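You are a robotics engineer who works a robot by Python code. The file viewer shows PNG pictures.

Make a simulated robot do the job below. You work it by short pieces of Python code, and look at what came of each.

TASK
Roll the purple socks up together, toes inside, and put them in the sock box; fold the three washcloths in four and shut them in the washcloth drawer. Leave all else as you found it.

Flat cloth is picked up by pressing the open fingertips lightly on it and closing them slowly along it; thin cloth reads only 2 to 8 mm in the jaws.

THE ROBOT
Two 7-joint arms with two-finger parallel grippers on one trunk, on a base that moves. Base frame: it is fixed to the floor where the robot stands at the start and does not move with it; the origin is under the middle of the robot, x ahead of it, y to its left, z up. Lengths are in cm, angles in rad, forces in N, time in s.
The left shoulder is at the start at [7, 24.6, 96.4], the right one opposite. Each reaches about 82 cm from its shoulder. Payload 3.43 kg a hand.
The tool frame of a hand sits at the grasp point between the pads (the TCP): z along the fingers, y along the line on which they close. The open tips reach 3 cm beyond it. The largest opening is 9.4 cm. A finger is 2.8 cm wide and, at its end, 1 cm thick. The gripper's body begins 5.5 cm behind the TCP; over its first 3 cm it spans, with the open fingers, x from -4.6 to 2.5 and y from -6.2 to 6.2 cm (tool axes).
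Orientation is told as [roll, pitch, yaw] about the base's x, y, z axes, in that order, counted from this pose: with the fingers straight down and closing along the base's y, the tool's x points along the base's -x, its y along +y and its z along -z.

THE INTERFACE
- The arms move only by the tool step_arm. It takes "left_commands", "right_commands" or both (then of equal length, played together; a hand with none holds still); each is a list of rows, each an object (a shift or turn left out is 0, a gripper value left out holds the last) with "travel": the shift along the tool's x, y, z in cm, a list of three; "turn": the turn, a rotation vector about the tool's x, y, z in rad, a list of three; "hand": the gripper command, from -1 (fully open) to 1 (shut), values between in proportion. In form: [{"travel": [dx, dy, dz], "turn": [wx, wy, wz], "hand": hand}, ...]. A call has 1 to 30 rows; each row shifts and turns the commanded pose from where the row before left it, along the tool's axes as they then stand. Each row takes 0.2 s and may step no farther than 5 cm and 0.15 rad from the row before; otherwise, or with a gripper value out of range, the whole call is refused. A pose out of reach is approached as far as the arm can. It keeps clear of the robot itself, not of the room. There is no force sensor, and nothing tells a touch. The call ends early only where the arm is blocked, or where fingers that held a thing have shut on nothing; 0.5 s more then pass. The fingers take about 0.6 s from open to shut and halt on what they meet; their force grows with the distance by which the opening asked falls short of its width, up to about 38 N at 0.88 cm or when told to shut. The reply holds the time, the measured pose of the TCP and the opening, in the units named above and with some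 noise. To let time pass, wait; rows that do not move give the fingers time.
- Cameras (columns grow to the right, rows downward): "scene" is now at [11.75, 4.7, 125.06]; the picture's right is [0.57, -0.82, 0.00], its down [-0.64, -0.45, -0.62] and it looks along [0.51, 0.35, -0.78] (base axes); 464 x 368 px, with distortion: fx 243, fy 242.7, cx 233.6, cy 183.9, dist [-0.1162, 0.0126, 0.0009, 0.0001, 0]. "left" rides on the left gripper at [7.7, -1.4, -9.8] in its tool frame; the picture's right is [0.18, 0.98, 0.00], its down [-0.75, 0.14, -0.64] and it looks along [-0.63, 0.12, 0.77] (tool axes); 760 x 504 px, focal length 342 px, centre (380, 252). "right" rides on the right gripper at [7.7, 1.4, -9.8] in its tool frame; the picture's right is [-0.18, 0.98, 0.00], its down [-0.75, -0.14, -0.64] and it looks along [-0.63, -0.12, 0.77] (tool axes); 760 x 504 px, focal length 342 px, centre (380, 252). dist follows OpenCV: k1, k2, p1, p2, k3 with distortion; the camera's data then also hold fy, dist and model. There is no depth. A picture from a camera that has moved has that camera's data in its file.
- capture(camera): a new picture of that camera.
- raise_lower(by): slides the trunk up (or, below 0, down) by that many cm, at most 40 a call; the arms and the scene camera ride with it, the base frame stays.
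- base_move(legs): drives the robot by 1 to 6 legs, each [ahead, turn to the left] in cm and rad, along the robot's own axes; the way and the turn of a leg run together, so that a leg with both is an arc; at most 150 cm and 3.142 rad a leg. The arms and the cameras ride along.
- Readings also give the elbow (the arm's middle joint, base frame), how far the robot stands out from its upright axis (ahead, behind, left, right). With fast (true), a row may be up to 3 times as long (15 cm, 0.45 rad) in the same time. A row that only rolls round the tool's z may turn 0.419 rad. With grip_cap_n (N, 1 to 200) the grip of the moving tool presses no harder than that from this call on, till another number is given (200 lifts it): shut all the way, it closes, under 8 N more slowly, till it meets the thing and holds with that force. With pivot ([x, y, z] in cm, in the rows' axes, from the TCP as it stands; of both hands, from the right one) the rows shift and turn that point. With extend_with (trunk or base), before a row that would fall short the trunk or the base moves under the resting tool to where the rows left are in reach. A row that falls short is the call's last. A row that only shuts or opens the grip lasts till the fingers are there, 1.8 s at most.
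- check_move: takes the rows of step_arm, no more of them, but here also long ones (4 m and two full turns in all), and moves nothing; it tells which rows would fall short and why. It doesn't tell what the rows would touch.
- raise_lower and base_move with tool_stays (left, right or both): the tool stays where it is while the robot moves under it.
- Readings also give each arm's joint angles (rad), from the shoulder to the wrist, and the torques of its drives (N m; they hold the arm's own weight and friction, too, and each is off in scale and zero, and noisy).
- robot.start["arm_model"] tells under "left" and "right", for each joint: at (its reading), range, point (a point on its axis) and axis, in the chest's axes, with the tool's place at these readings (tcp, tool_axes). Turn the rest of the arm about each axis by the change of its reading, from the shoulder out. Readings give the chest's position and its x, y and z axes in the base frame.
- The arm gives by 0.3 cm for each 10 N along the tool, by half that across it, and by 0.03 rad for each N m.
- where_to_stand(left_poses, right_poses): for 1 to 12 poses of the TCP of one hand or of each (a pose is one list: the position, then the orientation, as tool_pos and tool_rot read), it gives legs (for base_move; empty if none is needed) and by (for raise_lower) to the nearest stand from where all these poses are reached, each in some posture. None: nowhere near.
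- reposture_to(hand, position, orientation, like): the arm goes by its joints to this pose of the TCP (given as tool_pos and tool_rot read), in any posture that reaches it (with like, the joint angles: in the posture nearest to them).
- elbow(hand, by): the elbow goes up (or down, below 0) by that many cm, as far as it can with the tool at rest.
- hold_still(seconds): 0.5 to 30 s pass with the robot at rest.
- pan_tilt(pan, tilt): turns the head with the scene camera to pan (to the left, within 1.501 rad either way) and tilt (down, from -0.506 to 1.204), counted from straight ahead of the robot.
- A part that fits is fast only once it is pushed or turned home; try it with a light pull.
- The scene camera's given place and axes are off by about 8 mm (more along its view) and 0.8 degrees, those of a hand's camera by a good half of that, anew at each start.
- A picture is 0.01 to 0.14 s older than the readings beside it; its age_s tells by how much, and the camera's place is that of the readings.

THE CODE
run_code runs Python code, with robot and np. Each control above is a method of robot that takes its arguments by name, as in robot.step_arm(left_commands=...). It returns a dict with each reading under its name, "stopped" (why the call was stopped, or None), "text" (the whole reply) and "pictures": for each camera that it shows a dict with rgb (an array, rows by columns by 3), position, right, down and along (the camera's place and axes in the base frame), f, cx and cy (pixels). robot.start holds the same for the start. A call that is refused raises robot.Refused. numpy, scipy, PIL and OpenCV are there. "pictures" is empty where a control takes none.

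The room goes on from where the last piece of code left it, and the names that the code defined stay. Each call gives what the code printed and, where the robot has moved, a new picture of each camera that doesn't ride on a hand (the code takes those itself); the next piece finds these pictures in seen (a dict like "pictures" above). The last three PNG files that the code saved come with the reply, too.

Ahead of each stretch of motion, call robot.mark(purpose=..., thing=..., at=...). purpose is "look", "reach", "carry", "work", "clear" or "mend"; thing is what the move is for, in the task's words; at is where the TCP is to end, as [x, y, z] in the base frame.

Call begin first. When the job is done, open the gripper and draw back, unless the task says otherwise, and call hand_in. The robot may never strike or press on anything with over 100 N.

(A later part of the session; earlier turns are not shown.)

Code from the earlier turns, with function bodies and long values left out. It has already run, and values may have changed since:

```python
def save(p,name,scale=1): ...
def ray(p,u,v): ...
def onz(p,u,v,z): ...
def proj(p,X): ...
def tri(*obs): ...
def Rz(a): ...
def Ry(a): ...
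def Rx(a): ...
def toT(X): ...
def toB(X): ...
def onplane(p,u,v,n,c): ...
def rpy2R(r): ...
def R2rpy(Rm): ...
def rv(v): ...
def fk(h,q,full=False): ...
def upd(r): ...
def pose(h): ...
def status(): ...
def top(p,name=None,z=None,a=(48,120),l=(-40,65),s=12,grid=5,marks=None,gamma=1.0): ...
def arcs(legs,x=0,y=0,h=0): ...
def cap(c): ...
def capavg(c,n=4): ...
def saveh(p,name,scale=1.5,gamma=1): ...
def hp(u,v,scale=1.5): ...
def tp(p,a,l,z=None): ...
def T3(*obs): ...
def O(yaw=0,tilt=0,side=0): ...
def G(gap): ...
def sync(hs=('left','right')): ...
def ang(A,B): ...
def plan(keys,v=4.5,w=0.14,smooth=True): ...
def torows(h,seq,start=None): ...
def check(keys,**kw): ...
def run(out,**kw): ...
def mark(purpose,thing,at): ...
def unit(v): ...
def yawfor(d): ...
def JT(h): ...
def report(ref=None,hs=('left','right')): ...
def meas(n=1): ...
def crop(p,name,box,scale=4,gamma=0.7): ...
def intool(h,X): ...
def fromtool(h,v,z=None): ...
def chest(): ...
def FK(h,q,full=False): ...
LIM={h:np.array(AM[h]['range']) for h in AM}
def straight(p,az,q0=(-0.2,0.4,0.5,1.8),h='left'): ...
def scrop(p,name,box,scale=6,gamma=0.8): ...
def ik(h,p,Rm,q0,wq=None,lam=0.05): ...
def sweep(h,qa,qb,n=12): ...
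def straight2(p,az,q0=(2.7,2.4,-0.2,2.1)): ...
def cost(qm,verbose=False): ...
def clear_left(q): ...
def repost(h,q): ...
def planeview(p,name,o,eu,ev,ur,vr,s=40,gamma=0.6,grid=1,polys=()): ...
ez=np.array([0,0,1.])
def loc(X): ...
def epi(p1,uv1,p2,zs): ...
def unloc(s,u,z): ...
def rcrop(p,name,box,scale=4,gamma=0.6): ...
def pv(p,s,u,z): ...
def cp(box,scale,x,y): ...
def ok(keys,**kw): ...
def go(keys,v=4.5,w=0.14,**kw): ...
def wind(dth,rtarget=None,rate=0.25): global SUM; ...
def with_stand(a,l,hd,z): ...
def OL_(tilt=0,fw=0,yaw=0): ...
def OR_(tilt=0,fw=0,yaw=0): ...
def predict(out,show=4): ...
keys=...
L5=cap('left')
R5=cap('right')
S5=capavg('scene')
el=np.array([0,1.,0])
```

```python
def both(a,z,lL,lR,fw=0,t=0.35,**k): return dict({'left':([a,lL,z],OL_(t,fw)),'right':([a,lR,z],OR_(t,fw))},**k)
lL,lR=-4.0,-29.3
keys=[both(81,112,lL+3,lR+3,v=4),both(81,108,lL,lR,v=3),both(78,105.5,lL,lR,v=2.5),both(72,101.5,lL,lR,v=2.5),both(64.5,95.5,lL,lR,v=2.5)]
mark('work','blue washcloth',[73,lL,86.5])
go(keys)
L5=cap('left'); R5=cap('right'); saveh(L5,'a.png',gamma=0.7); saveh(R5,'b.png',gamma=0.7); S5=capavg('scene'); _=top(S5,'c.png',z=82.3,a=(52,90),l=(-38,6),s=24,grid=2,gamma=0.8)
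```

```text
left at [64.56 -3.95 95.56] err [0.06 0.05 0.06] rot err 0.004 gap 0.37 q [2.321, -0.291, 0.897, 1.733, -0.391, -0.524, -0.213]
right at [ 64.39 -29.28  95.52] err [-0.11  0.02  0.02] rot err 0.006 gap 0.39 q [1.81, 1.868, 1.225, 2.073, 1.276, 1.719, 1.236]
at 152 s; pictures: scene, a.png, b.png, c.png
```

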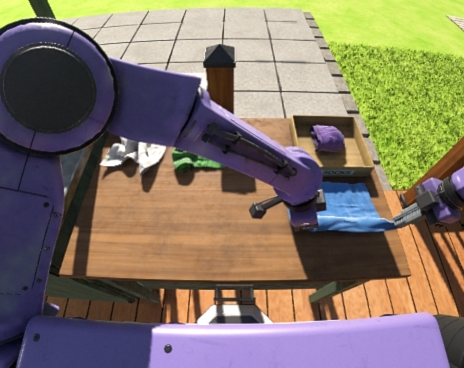

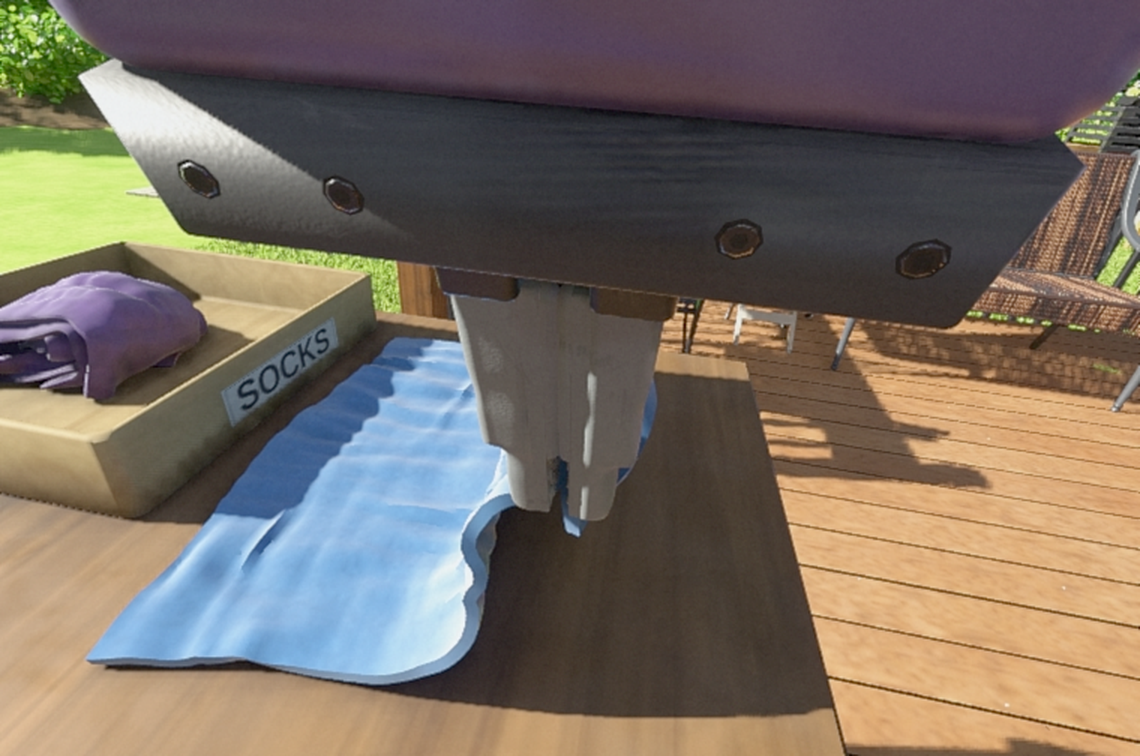

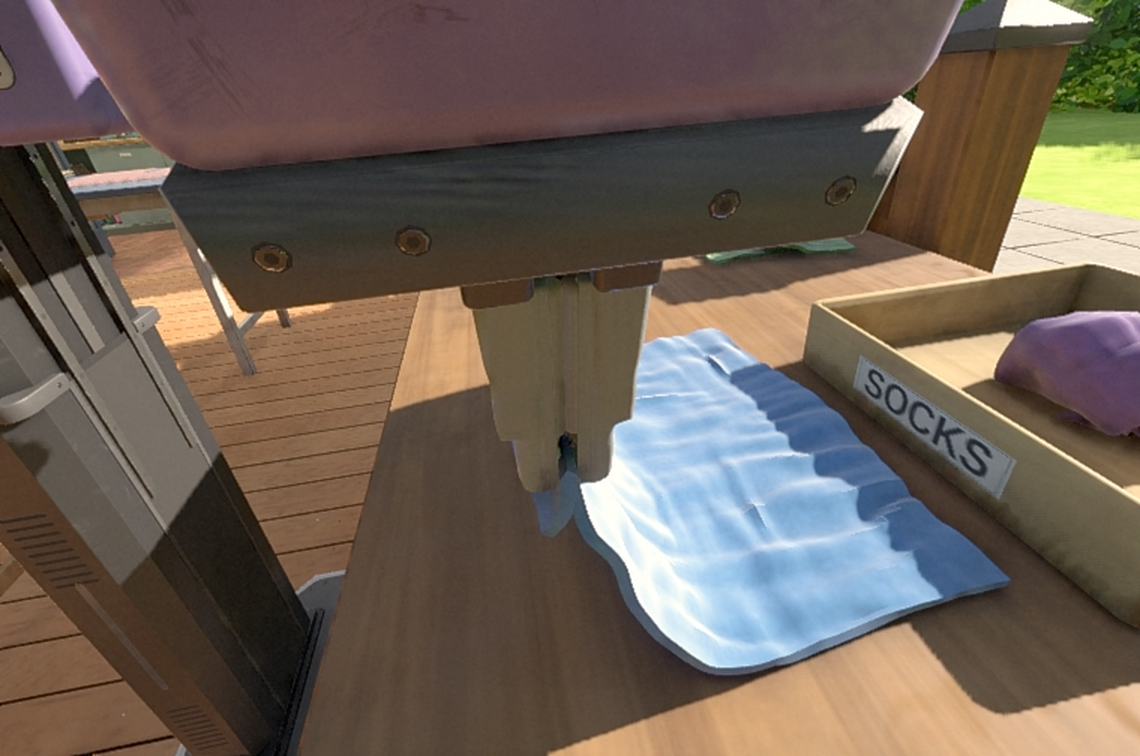

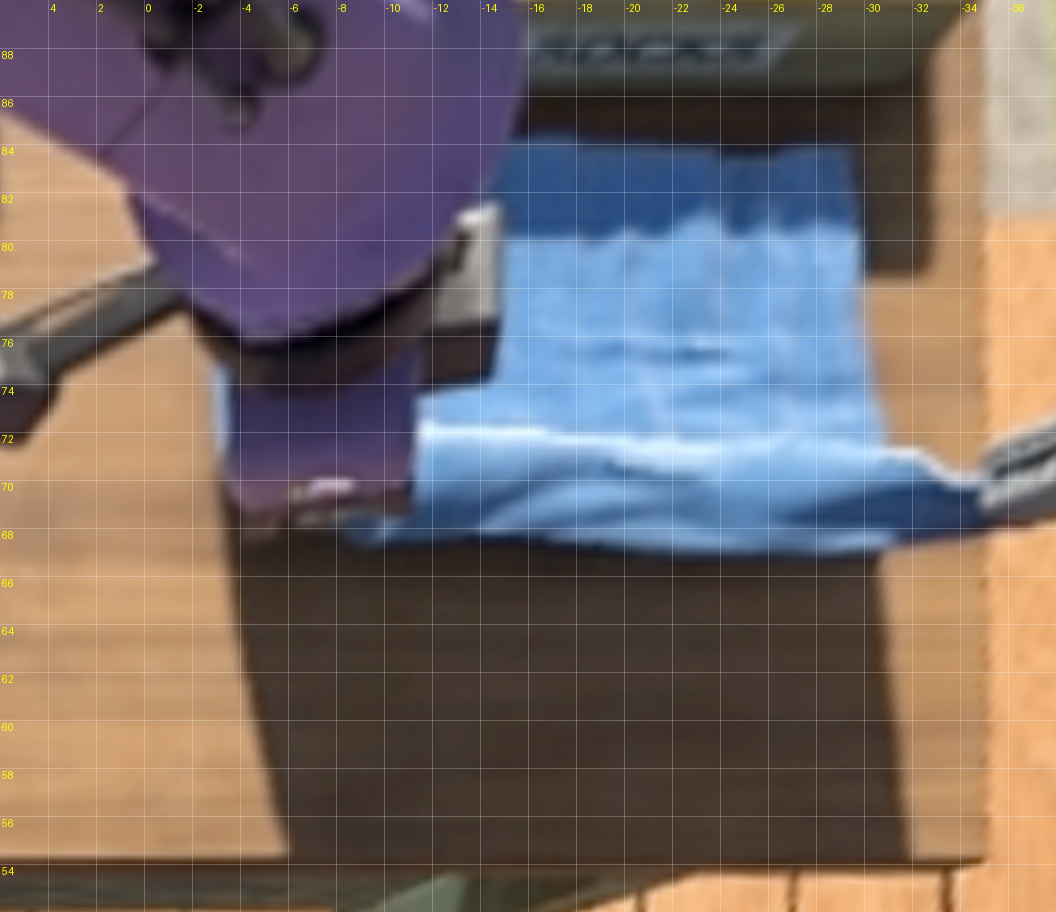

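```python
print('FL',T3((L5,*hp(87,660)),(R5,*hp(715,329))),toT(onz(L5,*hp(87,660),82.5)))
print('FR',T3((L5,*hp(395,338)),(R5,*hp(1009,581))),toT(onz(R5,*hp(1009,581),82.4)))
def onl(p,u,v,l): return toT(onplane(p,u,v,toB([0,1,0]),l))
E=[toT(onz(L5,*hp(u,v),82.35)) for u,v in [(87,660),(245,660),(370,680)]]; print(np.array(E))
E2=E+[onl(L5,*hp(u,v),l) for u,v,l in [(430,668,-3.3),(468,635,-3.5),(475,580,-3.8),(468,540,-4.1),(490,510,-4.4),(515,497,-4.7)]]
E2=np.array(E2); print(E2,np.linalg.norm(np.diff(E2,axis=0),axis=1).sum())
E=[toT(onz(R5,*hp(u,v),82.35)) for u,v in [(1009,581),(920,605),(780,660)]]
E2=np.array(E+[onl(R5,*hp(u,v),l) for u,v,l in [(720,670,-30.2),(670,645,-30.1),(630,600,-30),(612,560,-29.9),(585,525,-29.8),(572,478,-29.7)]]); print(E2,np.linalg.norm(np.diff(E2,axis=0),axis=1).sum())
```

```text
FL (array([81.43, -1.46, 82.36]), [0.17, 0.17]) [81.53 -1.44 82.5 ]
FR (array([ 82.66, -28.63,  82.59]), [0.21, 0.21]) [ 82.56 -28.61  82.4 ]
[[81.66 -1.5  82.35]
 [76.12 -2.7  82.35]
 [71.21 -2.98 82.35]]
[[81.66 -1.5  82.35]
 [76.12 -2.7  82.35]
 [71.21 -2.98 82.35]
 [68.91 -3.3  83.43]
 [67.46 -3.5  85.58]
 [67.24 -3.8  88.11]
 [67.53 -4.1  89.54]
 [66.89 -4.4  90.68]
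 [66.19 -4.7  91.1 ]] 22.00382681112021
[[ 82.61 -28.58  82.35]
 [ 78.26 -28.78  82.35]
 [ 71.57 -29.7   82.35]
 [ 68.83 -30.2   83.54]
 [ 66.95 -30.1   85.51]
 [ 65.62 -30.    88.11]
 [ 65.12 -29.9   89.92]
 [ 64.42 -29.8   91.41]
 [ 64.18 -29.7   93.07]] 25.001278286939332
at 152 s; pictures: none, as the robot has not moved
```

```python
def both2(aL,aR,z,lL,lR,t=0.35,**k): return dict({'left':([aL,lL,z],OL_(t)),'right':([aR,lR,z],OR_(t))},**k)
keys=[both2(68.5,69,95,-3.2,-29.1,v=2.3),both2(72.7,73.7,92.6,-2.3,-28.6,v=2.3),both2(76,77.4,89.6,-1.6,-28.2,v=2.2),both2(77.6,79.4,86.8,-1.3,-28.0,v=1.8)]
go(keys)
L5=cap('left'); R5=cap('right'); saveh(L5,'a.png',gamma=0.8); saveh(R5,'b.png',gamma=0.8); S5=capavg('scene'); _=top(S5,'c.png',z=82.8,a=(52,90),l=(-38,6),s=24,grid=2,gamma=0.8)
```

```text
left at [77.69 -1.26 86.78] err [ 0.09  0.04 -0.02] rot err 0.005 gap 0.37 q [1.862, -0.241, 0.742, 1.255, -0.414, -0.693, -0.496]
right at [ 79.35 -27.97  86.79] err [-0.05  0.03 -0.01] rot err 0.004 gap 0.39 q [1.658, 1.237, 1.068, 1.477, 1.669, 1.304, 1.26]
at 155 s; pictures: scene, a.png, b.png, c.png
```

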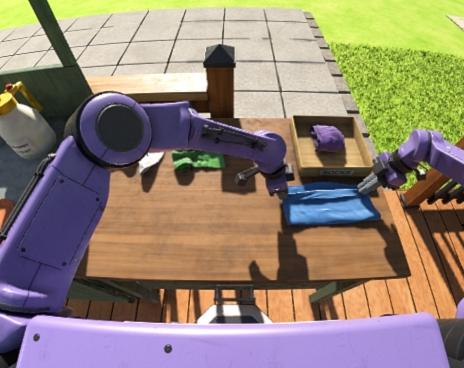

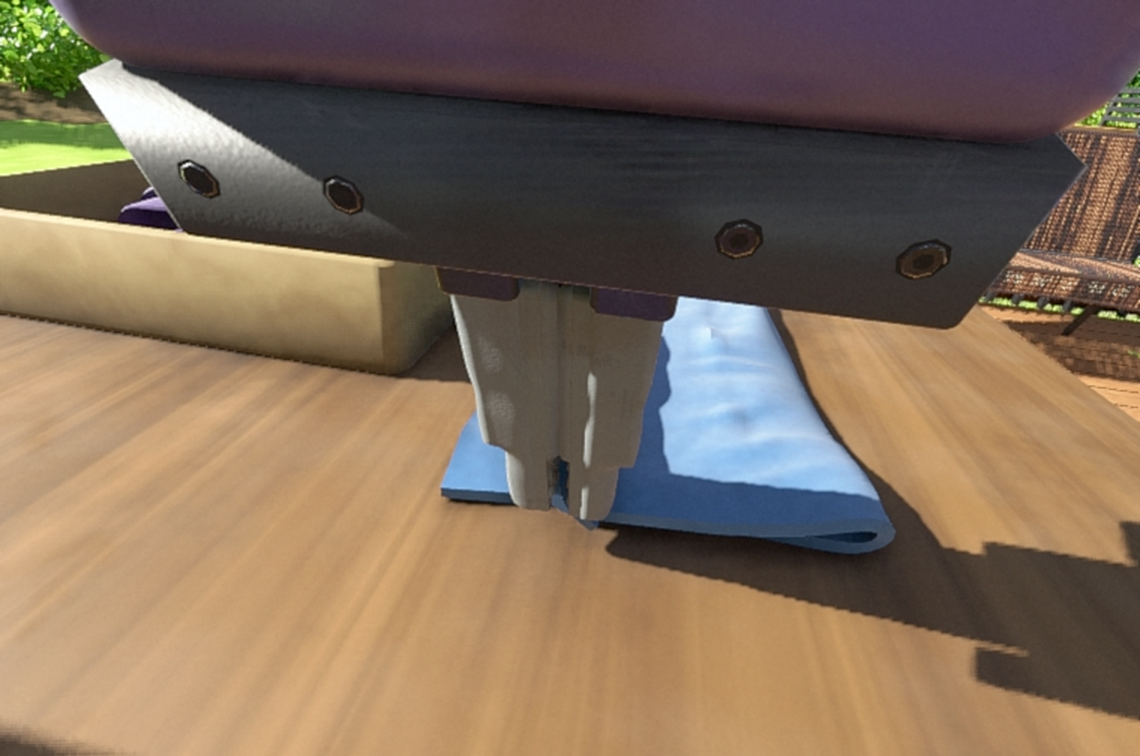

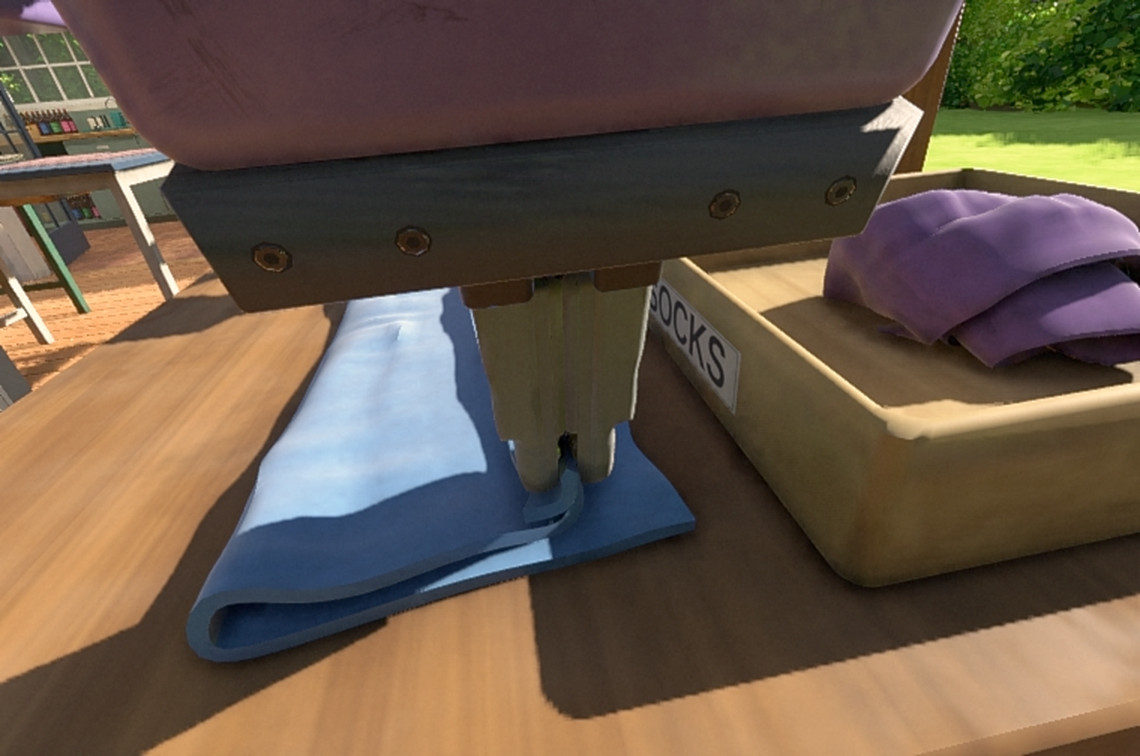

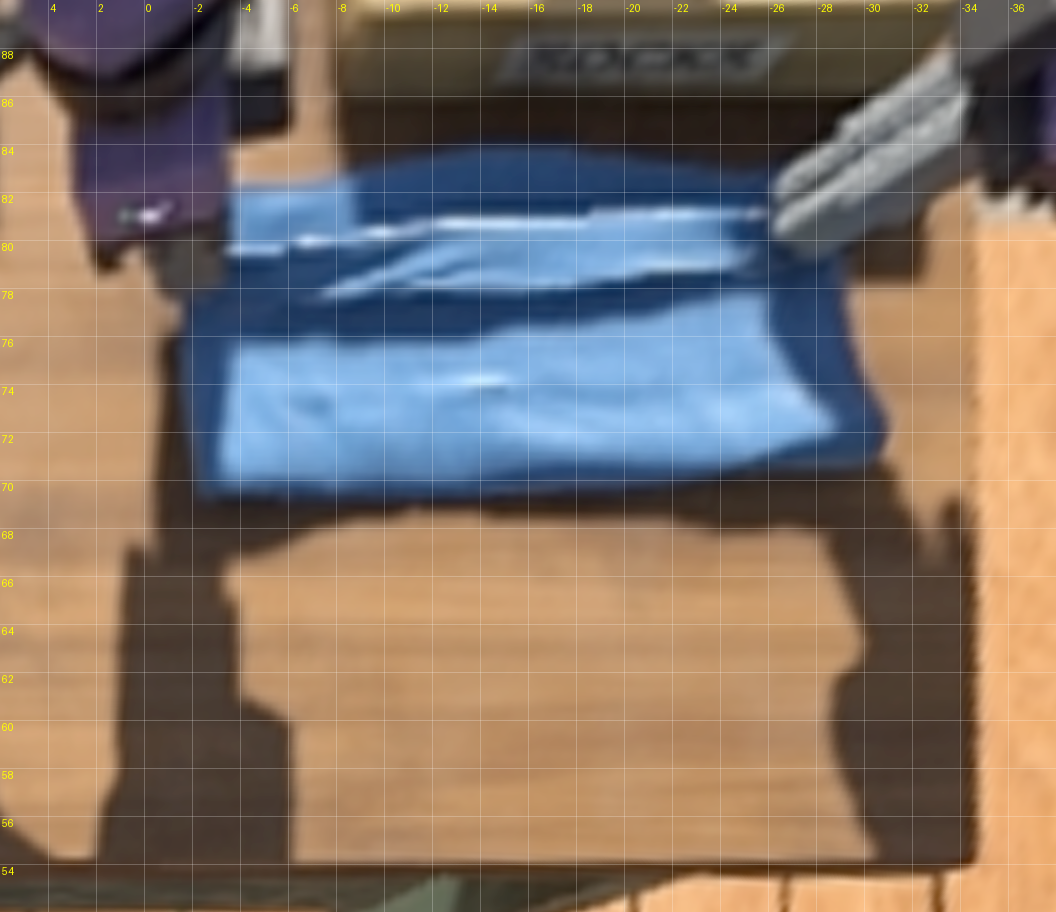

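```python
status()
```

```text
left [77.69 -1.26 86.78] [-0.   -0.35 -1.57] gap 0.37 q [1.862, -0.241, 0.742, 1.255, -0.414, -0.693, -0.496] elb [ 63.52  28.6  124.2 ]
right [ 79.35 -27.97  86.79] [-0.   -0.35  1.57] gap 0.39 q [1.658, 1.237, 1.068, 1.477, 1.669, 1.304, 1.26] elb [ 48.71 -38.33 118.  ]
t 154.9 base [29.41 12.52] 0.0 chest [ 29.56  12.7  118.33] out [55.0, 27.0, 31.0, 58.0] stopped None
at 155 s; pictures: none, as the robot has not moved
```

```python
ps=capavg('scene');pl=capavg('left');pr=capavg('right')
top(ps,'s.png',a=(50,115),l=(-40,65),s=11)
saveh(pl,'l.png',gamma=0.7);saveh(pr,'r.png',gamma=0.7)
```

```text
at 155 s; pictures: s.png, l.png, r.png
```

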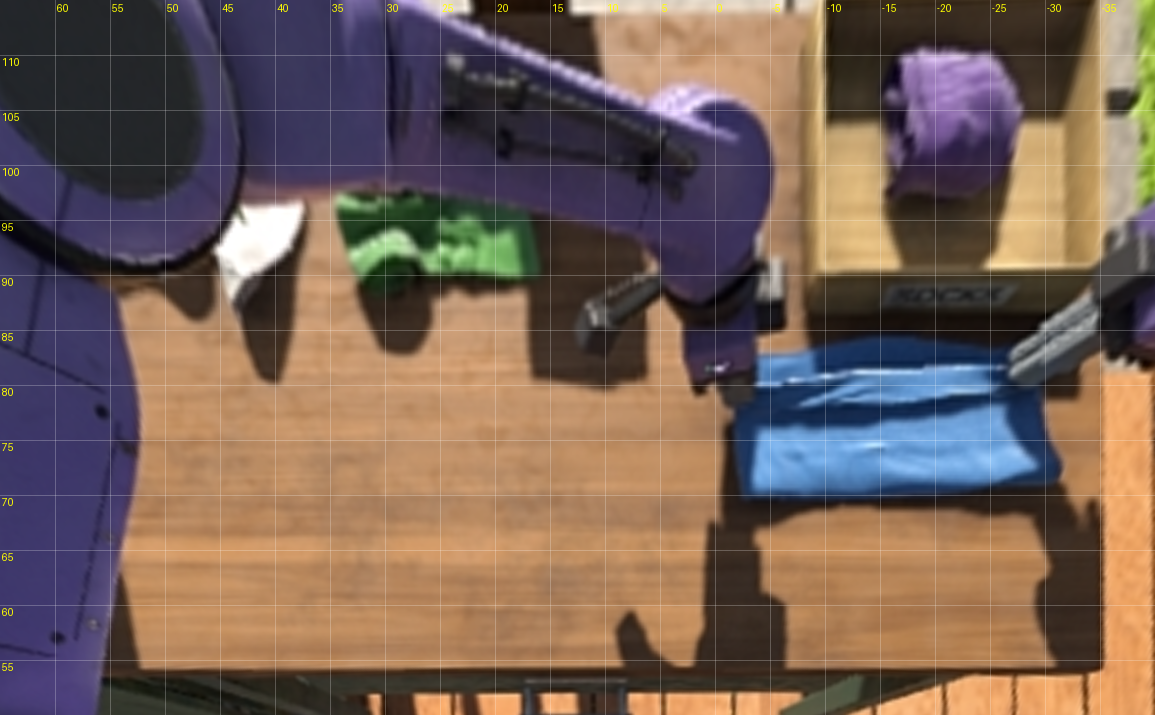

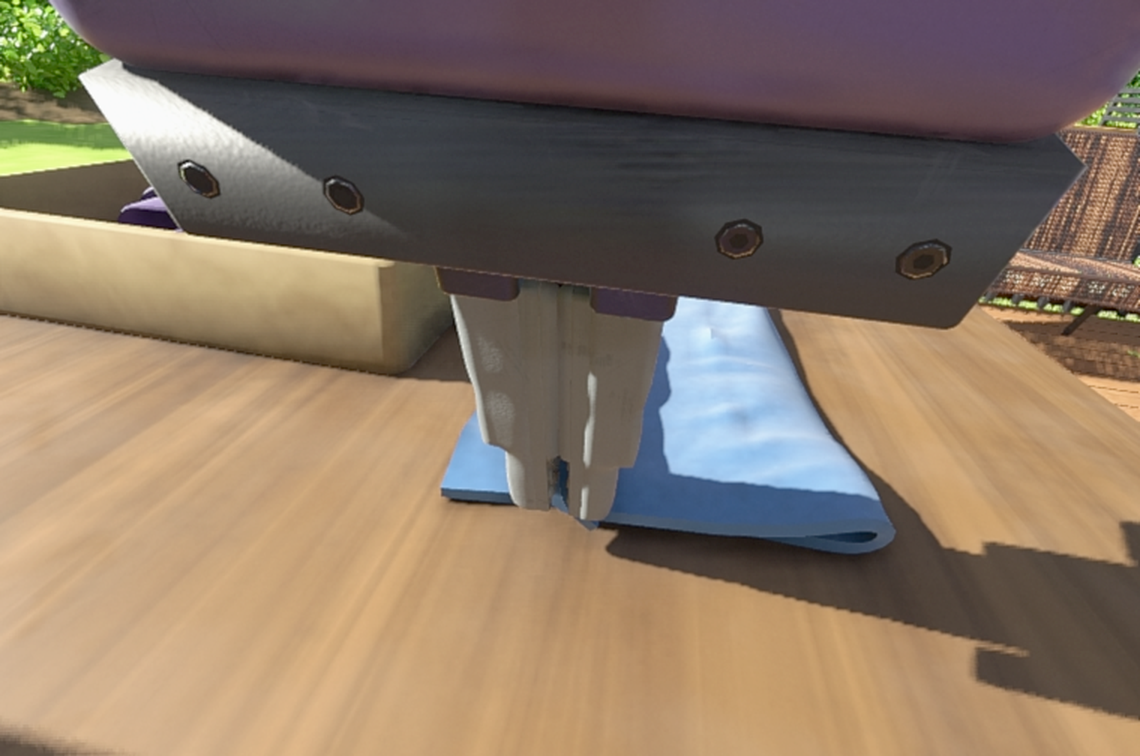

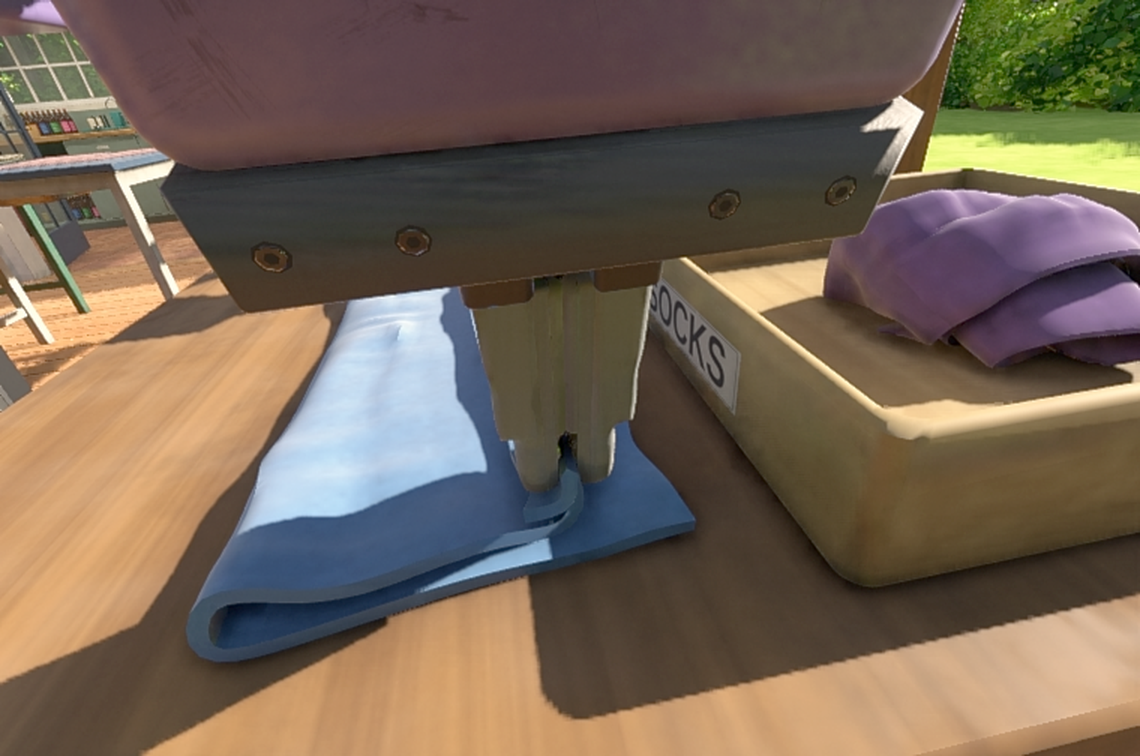

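```python
mark('clear','blue washcloth',[81.5,-1,92])
go([{'left':([79.6,-1.3,87.0],None,4.4),'right':([81.2,-28.0,87.0],None,4.0),'n':4},
    {'left':([81.3,-1.0,89.5],None,4.6),'right':([81.8,-28.2,89.5],None,4.2),'n':3},
    {'left':([81.5,-0.5,92],None,4.6),'right':([81.8,-28.5,92],None,4.2),'n':2}])
ps=capavg('scene');pl=capavg('left');pr=capavg('right')
top(ps,'s.png',a=(50,115),l=(-40,65),s=11)
saveh(pl,'l.png',gamma=0.7);saveh(pr,'r.png',gamma=0.7)
```

```text
left at [81.65 -0.43 92.04] err [0.15 0.07 0.04] rot err 0.006 gap 4.67 q [1.895, -0.192, 0.803, 1.147, -0.325, -0.887, -0.524]
right at [ 81.72 -28.55  92.05] err [-0.08 -0.05  0.05] rot err 0.007 gap 4.28 q [1.761, 1.201, 1.077, 1.41, 1.646, 1.457, 1.211]
at 157 s; pictures: scene, s.png, l.png, r.png
```

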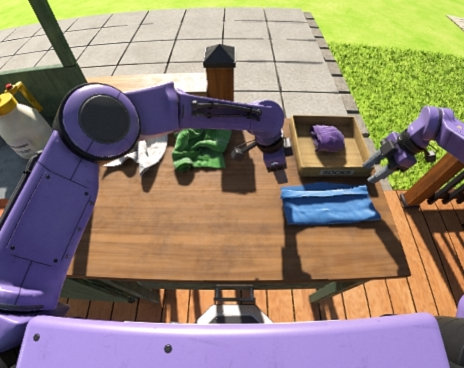

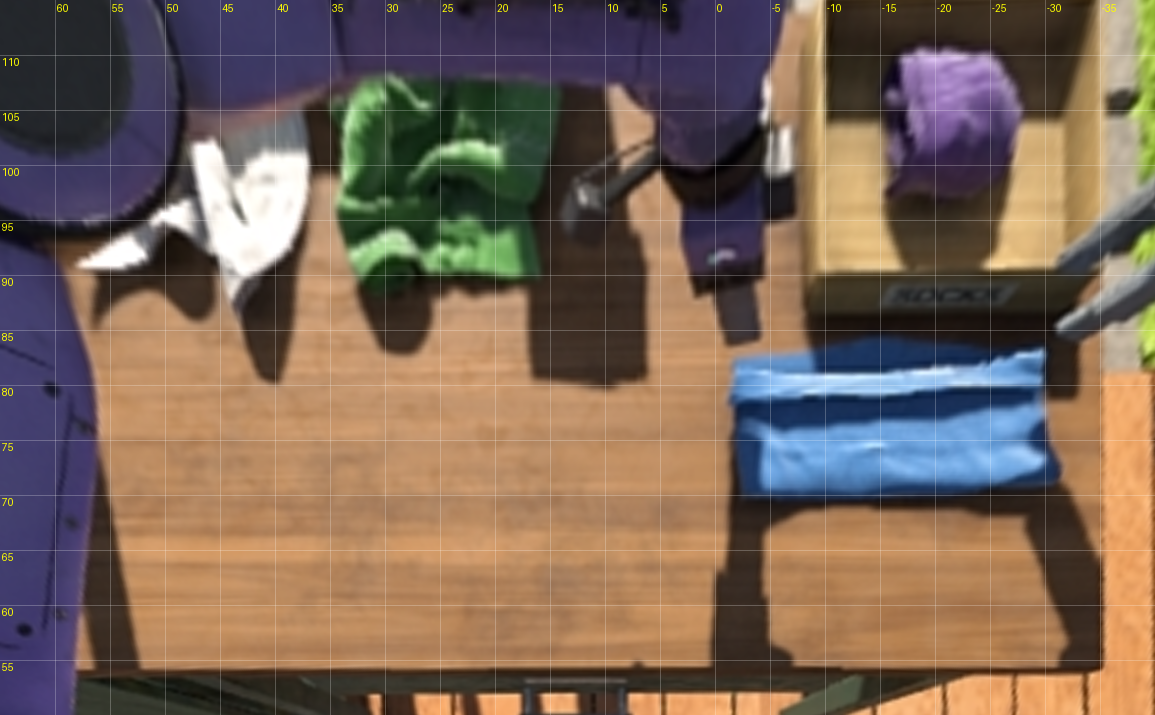

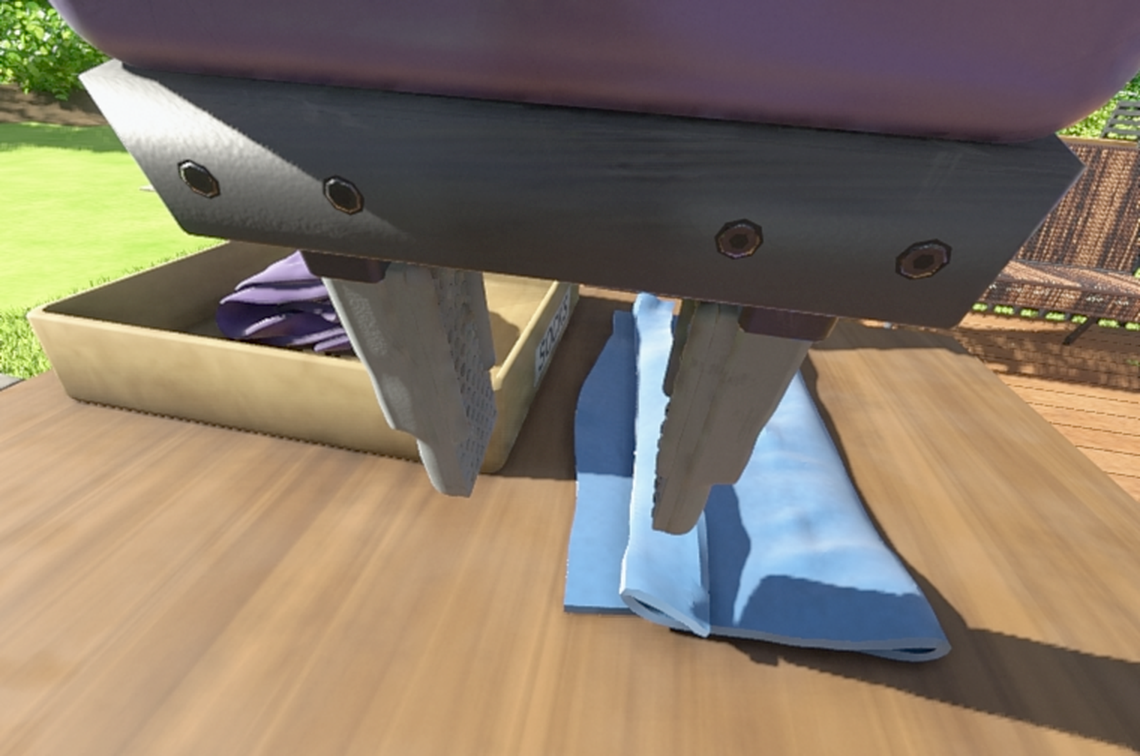

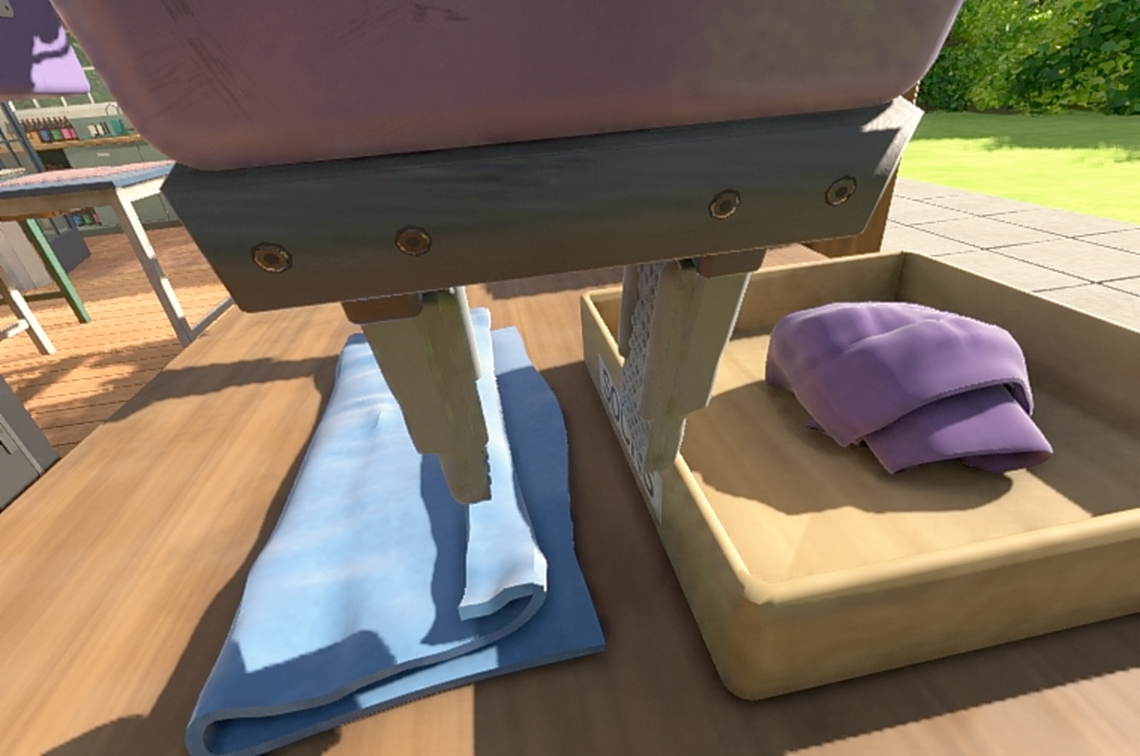

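```python
top(pl,'l.png',z=83.1,a=(66,88),l=(-32,3),s=32,grid=1,gamma=0.7)
top(pr,'r.png',z=83.1,a=(66,88),l=(-32,3),s=32,grid=1,gamma=0.7)
keys=[{'left':([76.5,-5,90.5],OL_(0.38),1.5),'right':([76.5,-24.5,90.5],OR_(0.35),1.5)},
      {'left':([74.0,-8,87.6],OL_(0.4),0.3),'right':([74.5,-22,87.6],OR_(0.35),0.3)},
      {'left':([74.5,-8,86.45],None,None),'right':([75,-22,86.4],None,None),'n':2},
      {'left':([82,-8,86.45],None,None),'right':([82.5,-22,86.4],None,None),'n':7},
      {'left':([83,-6,91],None,None),'right':([83,-23,91],None,None),'n':2}]
print(ok(keys)); predict(plan(keys))
```

```text
True
left 0 [79.   -2.75 91.25] [ 1.92 -0.24  0.8   1.2  -0.35 -0.79 -0.48] 0.0 elb [ 63.14  28.44 125.73]
left 4 [74.25 -8.   87.03] [ 1.84 -0.39  0.77  1.17 -0.41 -0.65 -0.41] 0.0 elb [ 62.06  24.44 123.27]
left 8 [77.71 -8.   86.45] [ 1.73 -0.39  0.78  0.98 -0.4  -0.77 -0.47] 0.0 elb [ 62.45  24.43 120.31]
left 12 [82.   -8.   86.45] [ 1.51 -0.39  0.99  0.66 -0.58 -1.02 -0.47] 0.01 elb [ 62.14  24.07 115.13]
left 14 [83. -6. 91.] [ 1.64 -0.29  1.02  0.82 -0.56 -1.05 -0.43] 0.0 elb [ 63.55  26.76 118.76]
right 0 [ 79.15 -26.5   91.25] [1.77 1.28 1.07 1.57 1.59 1.4  1.32] 0.0 elb [ 47.64 -38.87 119.08]
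right 4 [ 74.75 -22.    87.  ] [1.71 1.34 1.03 1.79 1.54 1.22 1.53] 0.0 elb [ 45.91 -39.52 118.05]
right 8 [ 78.21 -22.    86.4 ] [1.67 1.22 1.05 1.64 1.62 1.21 1.48] 0.0 elb [ 49.19 -38.19 118.07]
right 12 [ 82.5 -22.   86.4] [1.63 1.08 1.08 1.45 1.7  1.24 1.4 ] 0.0 elb [ 52.77 -36.14 117.86]
right 14 [ 83. -23.  91.] [1.73 1.11 1.09 1.46 1.66 1.36 1.37] 0.0 elb [ 51.93 -36.67 119.35]
at 157 s; pictures: scene, l.png, r.png
```

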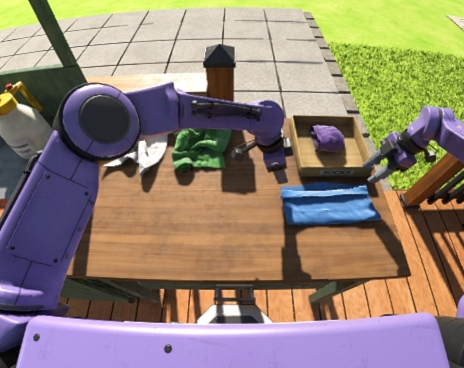

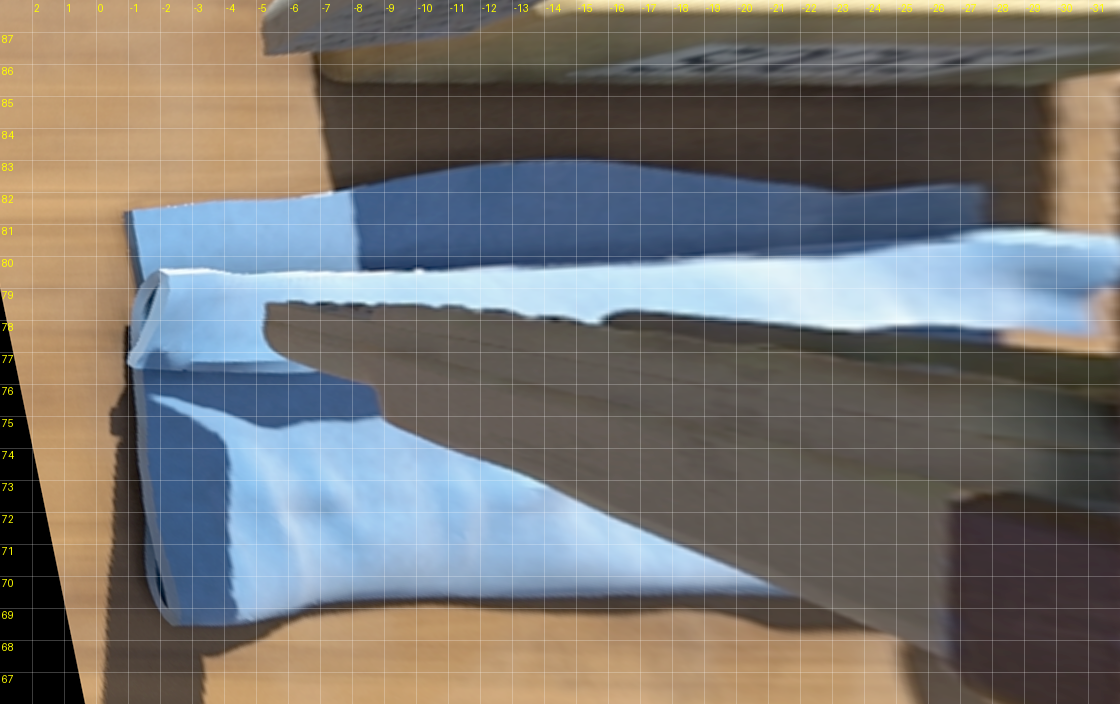

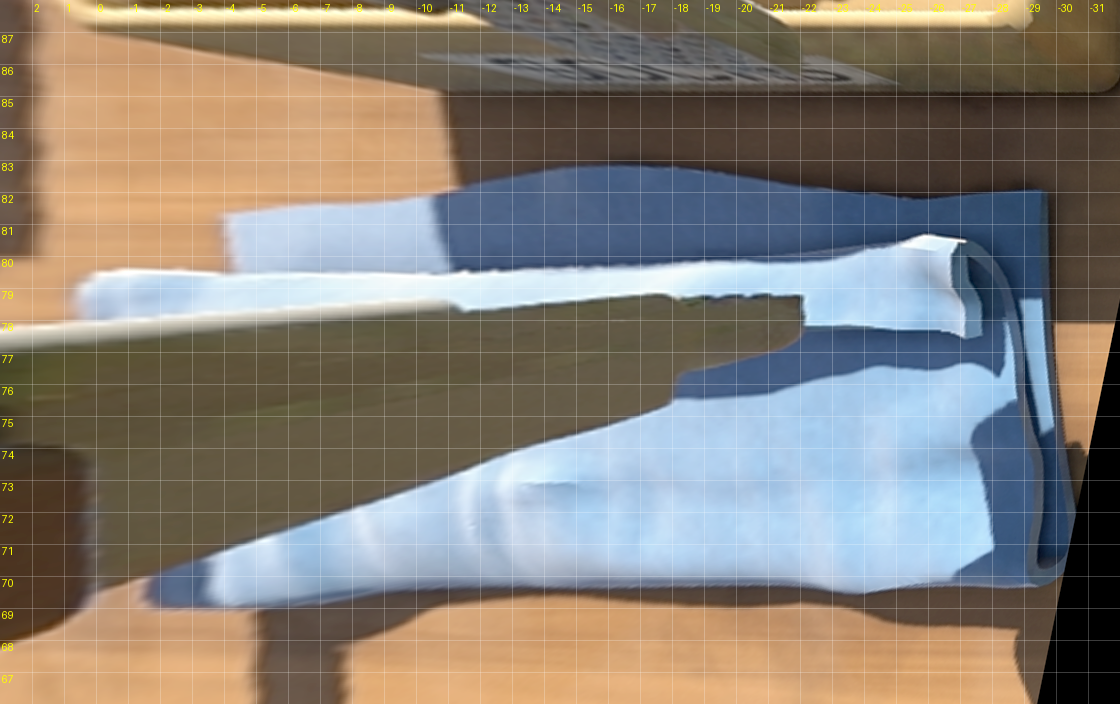

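```python
mark('mend','blue washcloth',[82,-7,86.45])
keys=[{'left':([76.5,-4.5,90.5],OL_(0.38),1.5),'right':([77,-25,90.5],OR_(0.35),1.5),'n':2},
      {'left':([74.2,-7,87.6],OL_(0.4),0.3),'right':([75,-22.5,87.6],OR_(0.35),0.3),'n':2},
      {'left':([74.7,-7,86.5],None,None),'right':([75.6,-22.5,86.45],None,None),'n':2},
      {'left':([81.5,-7,86.55],None,None),'right':([82,-22.5,86.5],None,None),'n':7},
      {'left':([82.3,-6,91],None,None),'right':([82.5,-23,91],None,None),'n':2}]
go(keys)
ps=capavg('scene');pl=capavg('left');pr=capavg('right')
top(ps,'s.png',a=(50,115),l=(-40,65),s=11)
saveh(pl,'l.png',gamma=0.7);saveh(pr,'r.png',gamma=0.7)
```

```text
left at [82.38 -5.89 91.04] err [0.08 0.11 0.04] rot err 0.006 gap 0.37 q [1.714, -0.302, 0.92, 0.874, -0.428, -0.981, -0.475]
right at [ 82.39 -23.07  91.12] err [-0.11 -0.07  0.12] rot err 0.005 gap 0.32 q [1.756, 1.133, 1.063, 1.492, 1.665, 1.356, 1.379]
at 161 s; pictures: scene, s.png, l.png, r.png
```

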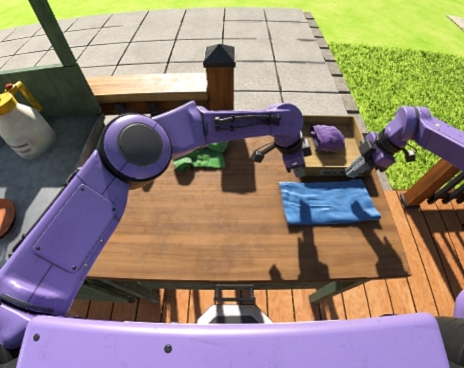

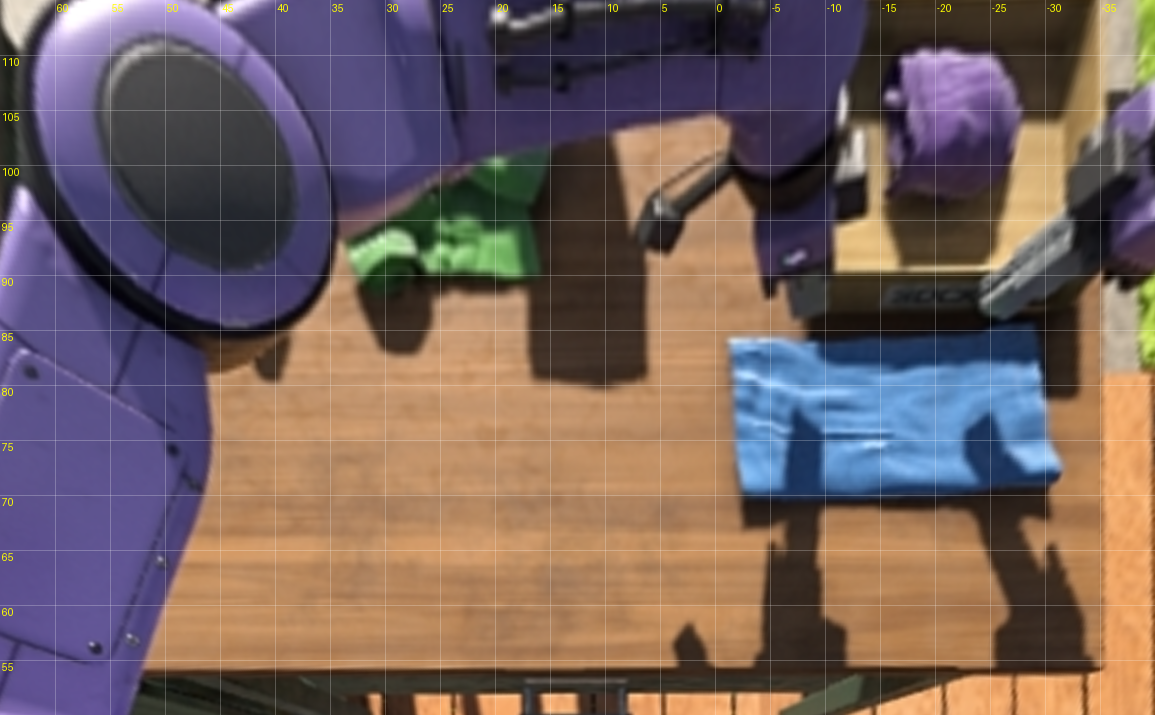

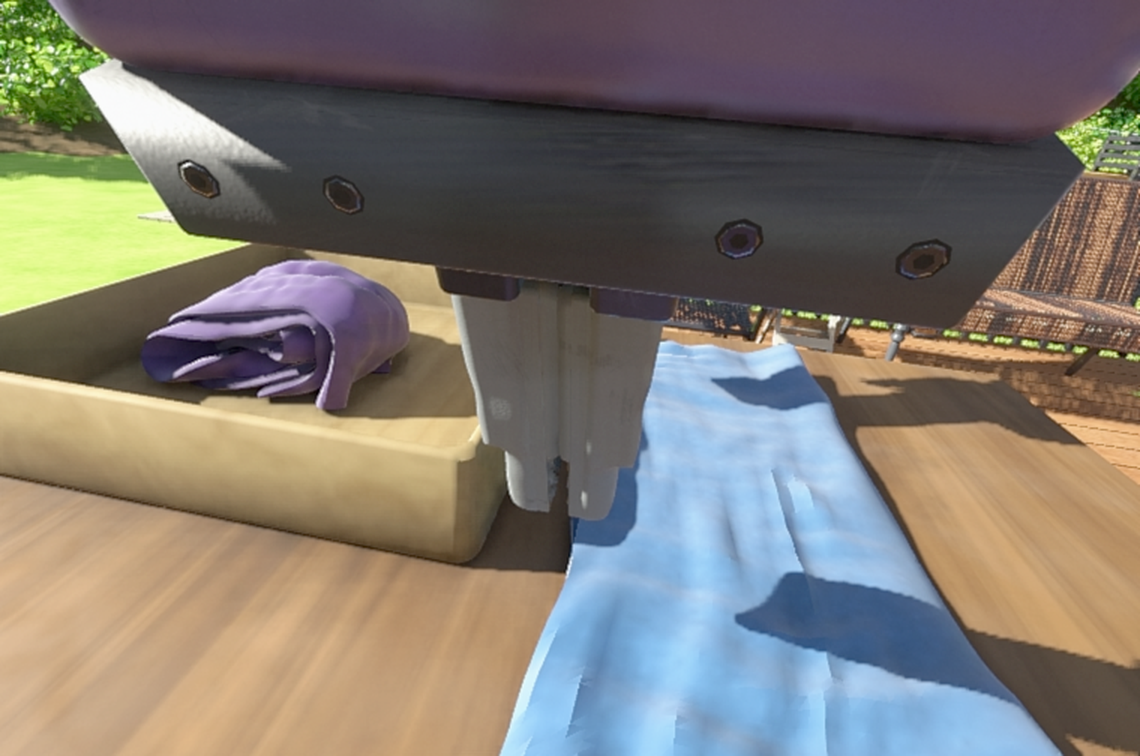

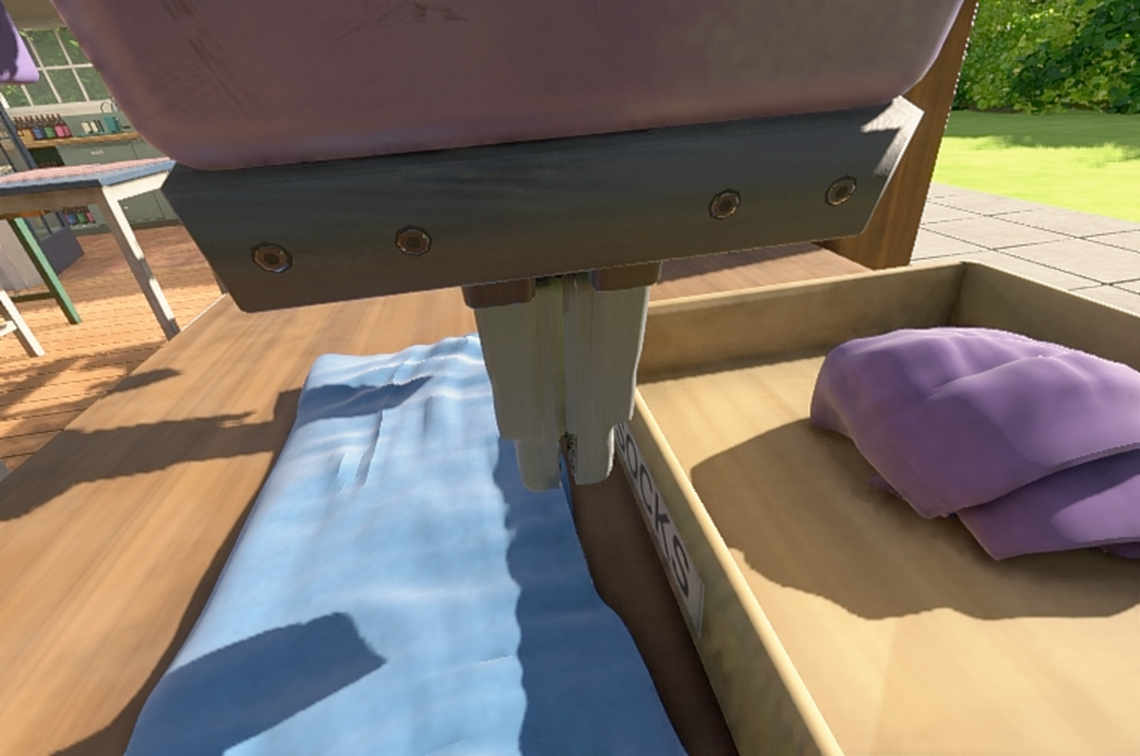

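```python
print(LIM)
def pair(c,psi,z,half,tL=0.3,tR=0.3,s=0,gap=None,sL=0,sR=0,zR=None,**k):
    "both hands about the centre c, their line turned by psi; s: shift ahead"
    u=np.array([np.cos(psi),np.sin(psi)]); v=np.array([-np.sin(psi),np.cos(psi)]); c=np.array(c,float)
    hl,hr=(half,half) if np.isscalar(half) else half
    L=c+(s+sL)*u+hl*v; Rr=c+(s+sR)*u-hr*v
    return dict({'left':([L[0],L[1],z],OL_(tL,0,psi),gap),'right':([Rr[0],Rr[1],z if zR is None else zR],OR_(tR,0,psi),gap)},**k)
path=[((76.4,-15.2),0.035),((73,-13.3),0.25),((70.3,-9.5),0.6),((69,-5),1.0),((69,-0.5),1.42)]
keys=[pair(*path[0],87.5,11.3,gap=7),pair(*path[0],85.55,11.3,n=2)]+[pair(c,ps_,85.55,11.3,w=0.08) for c,ps_ in path[1:]]
out=plan(keys); print(ok(out)); predict(out,3)
```

```text
{'left': array([[-1.15,  2.97],
       [-0.4 ,  2.57],
       [-2.57,  2.57],
       [ 0.03,  2.51],
       [-2.86,  2.86],
       [-2.86,  2.86],
       [-3.  ,  3.  ]]), 'right': array([[-1.15,  2.97],
       [-0.4 ,  2.57],
       [-2.57,  2.57],
       [ 0.03,  2.51],
       [-2.86,  2.86],
       [-2.86,  2.86],
       [-3.  ,  3.  ]])}
True
left 0 [79.15 -4.95 89.25] [ 1.79 -0.29  0.85  1.07 -0.48 -0.86 -0.37] 0.0 elb [ 63.31  26.99 122.36]
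left 3 [76.   -3.91 85.55] [ 1.82 -0.32  0.77  1.19 -0.53 -0.74 -0.3 ] 0.0 elb [ 62.97  26.26 122.67]
left 6 [70.2  -2.35 85.55] [ 2.05 -0.39  0.7   1.52 -0.63 -0.45  0.07] 0.0 elb [ 60.64  24.59 128.16]
left 9 [66.43 -1.04 85.55] [ 2.12 -0.39  0.75  1.71 -1.07 -0.4   0.75] 0.01 elb [ 59.76  24.49 129.97]
left 12 [63.03  0.08 85.55] [ 2.15 -0.39  0.81  1.84 -1.42 -0.49  1.39] 0.0 elb [ 59.29  24.36 130.74]
left 15 [60.38  0.85 85.55] [ 2.13 -0.39  0.88  1.91 -1.52 -0.66  1.85] 0.0 elb [ 59.37  24.24 130.46]
left 18 [58.94  1.14 85.55] [ 2.09 -0.39  0.93  1.92 -1.5  -0.83  2.13] 0.0 elb [ 59.82  24.16 129.48]
left 21 [58.11  1.18 85.55] [ 2.03 -0.39  0.97  1.91 -1.44 -0.99  2.36] 0.0 elb [ 60.38  24.1  128.15]
left 22 [57.83  1.2  85.55] [ 2.01 -0.39  0.98  1.9  -1.42 -1.04  2.43] 0.0 elb [ 60.57  24.08 127.65]
right 0 [ 79.65 -24.75  89.25] [1.76 1.22 1.03 1.57 1.61 1.33 1.37] 0.0 elb [ 49.18 -38.17 119.  ]
right 3 [ 76.8  -26.49  85.55] [1.71 1.28 0.99 1.62 1.58 1.25 1.36] 0.0 elb [ 47.43 -38.95 118.07]
right 6 [ 75.8  -24.25  85.55] [1.72 1.25 0.98 1.66 1.55 1.29 1.21] 0.0 elb [ 48.28 -38.59 118.26]
right 9 [ 76.33 -21.    85.55] [1.71 1.15 0.99 1.65 1.56 1.33 1.07] 0.0 elb [ 50.89 -37.28 118.54]
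right 12 [ 77.05 -17.28  85.55] [1.7  1.03 0.99 1.62 1.56 1.36 0.94] 0.0 elb [ 53.89 -35.34 118.78]
right 15 [ 78.14 -12.65  85.55] [1.68 0.86 1.01 1.57 1.57 1.4  0.79] 0.0 elb [ 57.44 -32.24 118.9 ]
right 18 [79.06 -8.14 85.55] [1.66 0.7  1.02 1.5  1.57 1.45 0.65] 0.0 elb [ 60.39 -28.68 118.88]
right 21 [79.89 -3.68 85.55] [1.65 0.54 1.03 1.41 1.57 1.49 0.5 ] 0.0 elb [ 62.77 -24.66 118.73]
right 22 [80.17 -2.2  85.55] [1.64 0.49 1.03 1.38 1.57 1.51 0.44] 0.0 elb [ 63.43 -23.2  118.64]
at 161 s; pictures: scene
```

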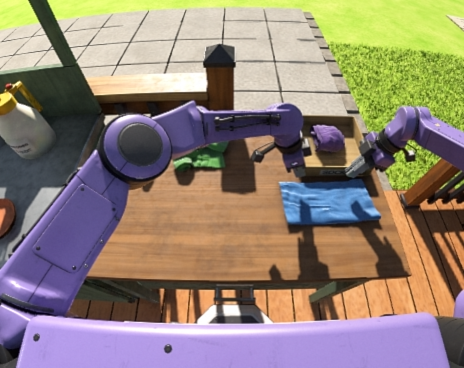

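```python
import time
mark('reach','blue washcloth',[76,-3.9,85.6])
go([pair(*path[0],88,11.3,gap=7,n=4),pair(*path[0],86.2,11.3,n=2),pair(*path[0],85.6,11.3,n=2)])
ps=capavg('scene');pl=capavg('left');pr=capavg('right')
saveh(pl,'l.png',gamma=0.7);saveh(pr,'r.png',gamma=0.7)
```

```text
left at [76.1  -3.81 85.91] err [0.1  0.09 0.31] rot err 0.006 gap 6.97 q [1.812, -0.311, 0.787, 1.196, -0.562, -0.747, -0.283]
right at [ 76.66 -26.55  85.88] err [-0.14 -0.06  0.28] rot err 0.005 gap 7.04 q [1.723, 1.29, 0.981, 1.625, 1.581, 1.246, 1.358]
at 163 s; pictures: scene, l.png, r.png
```

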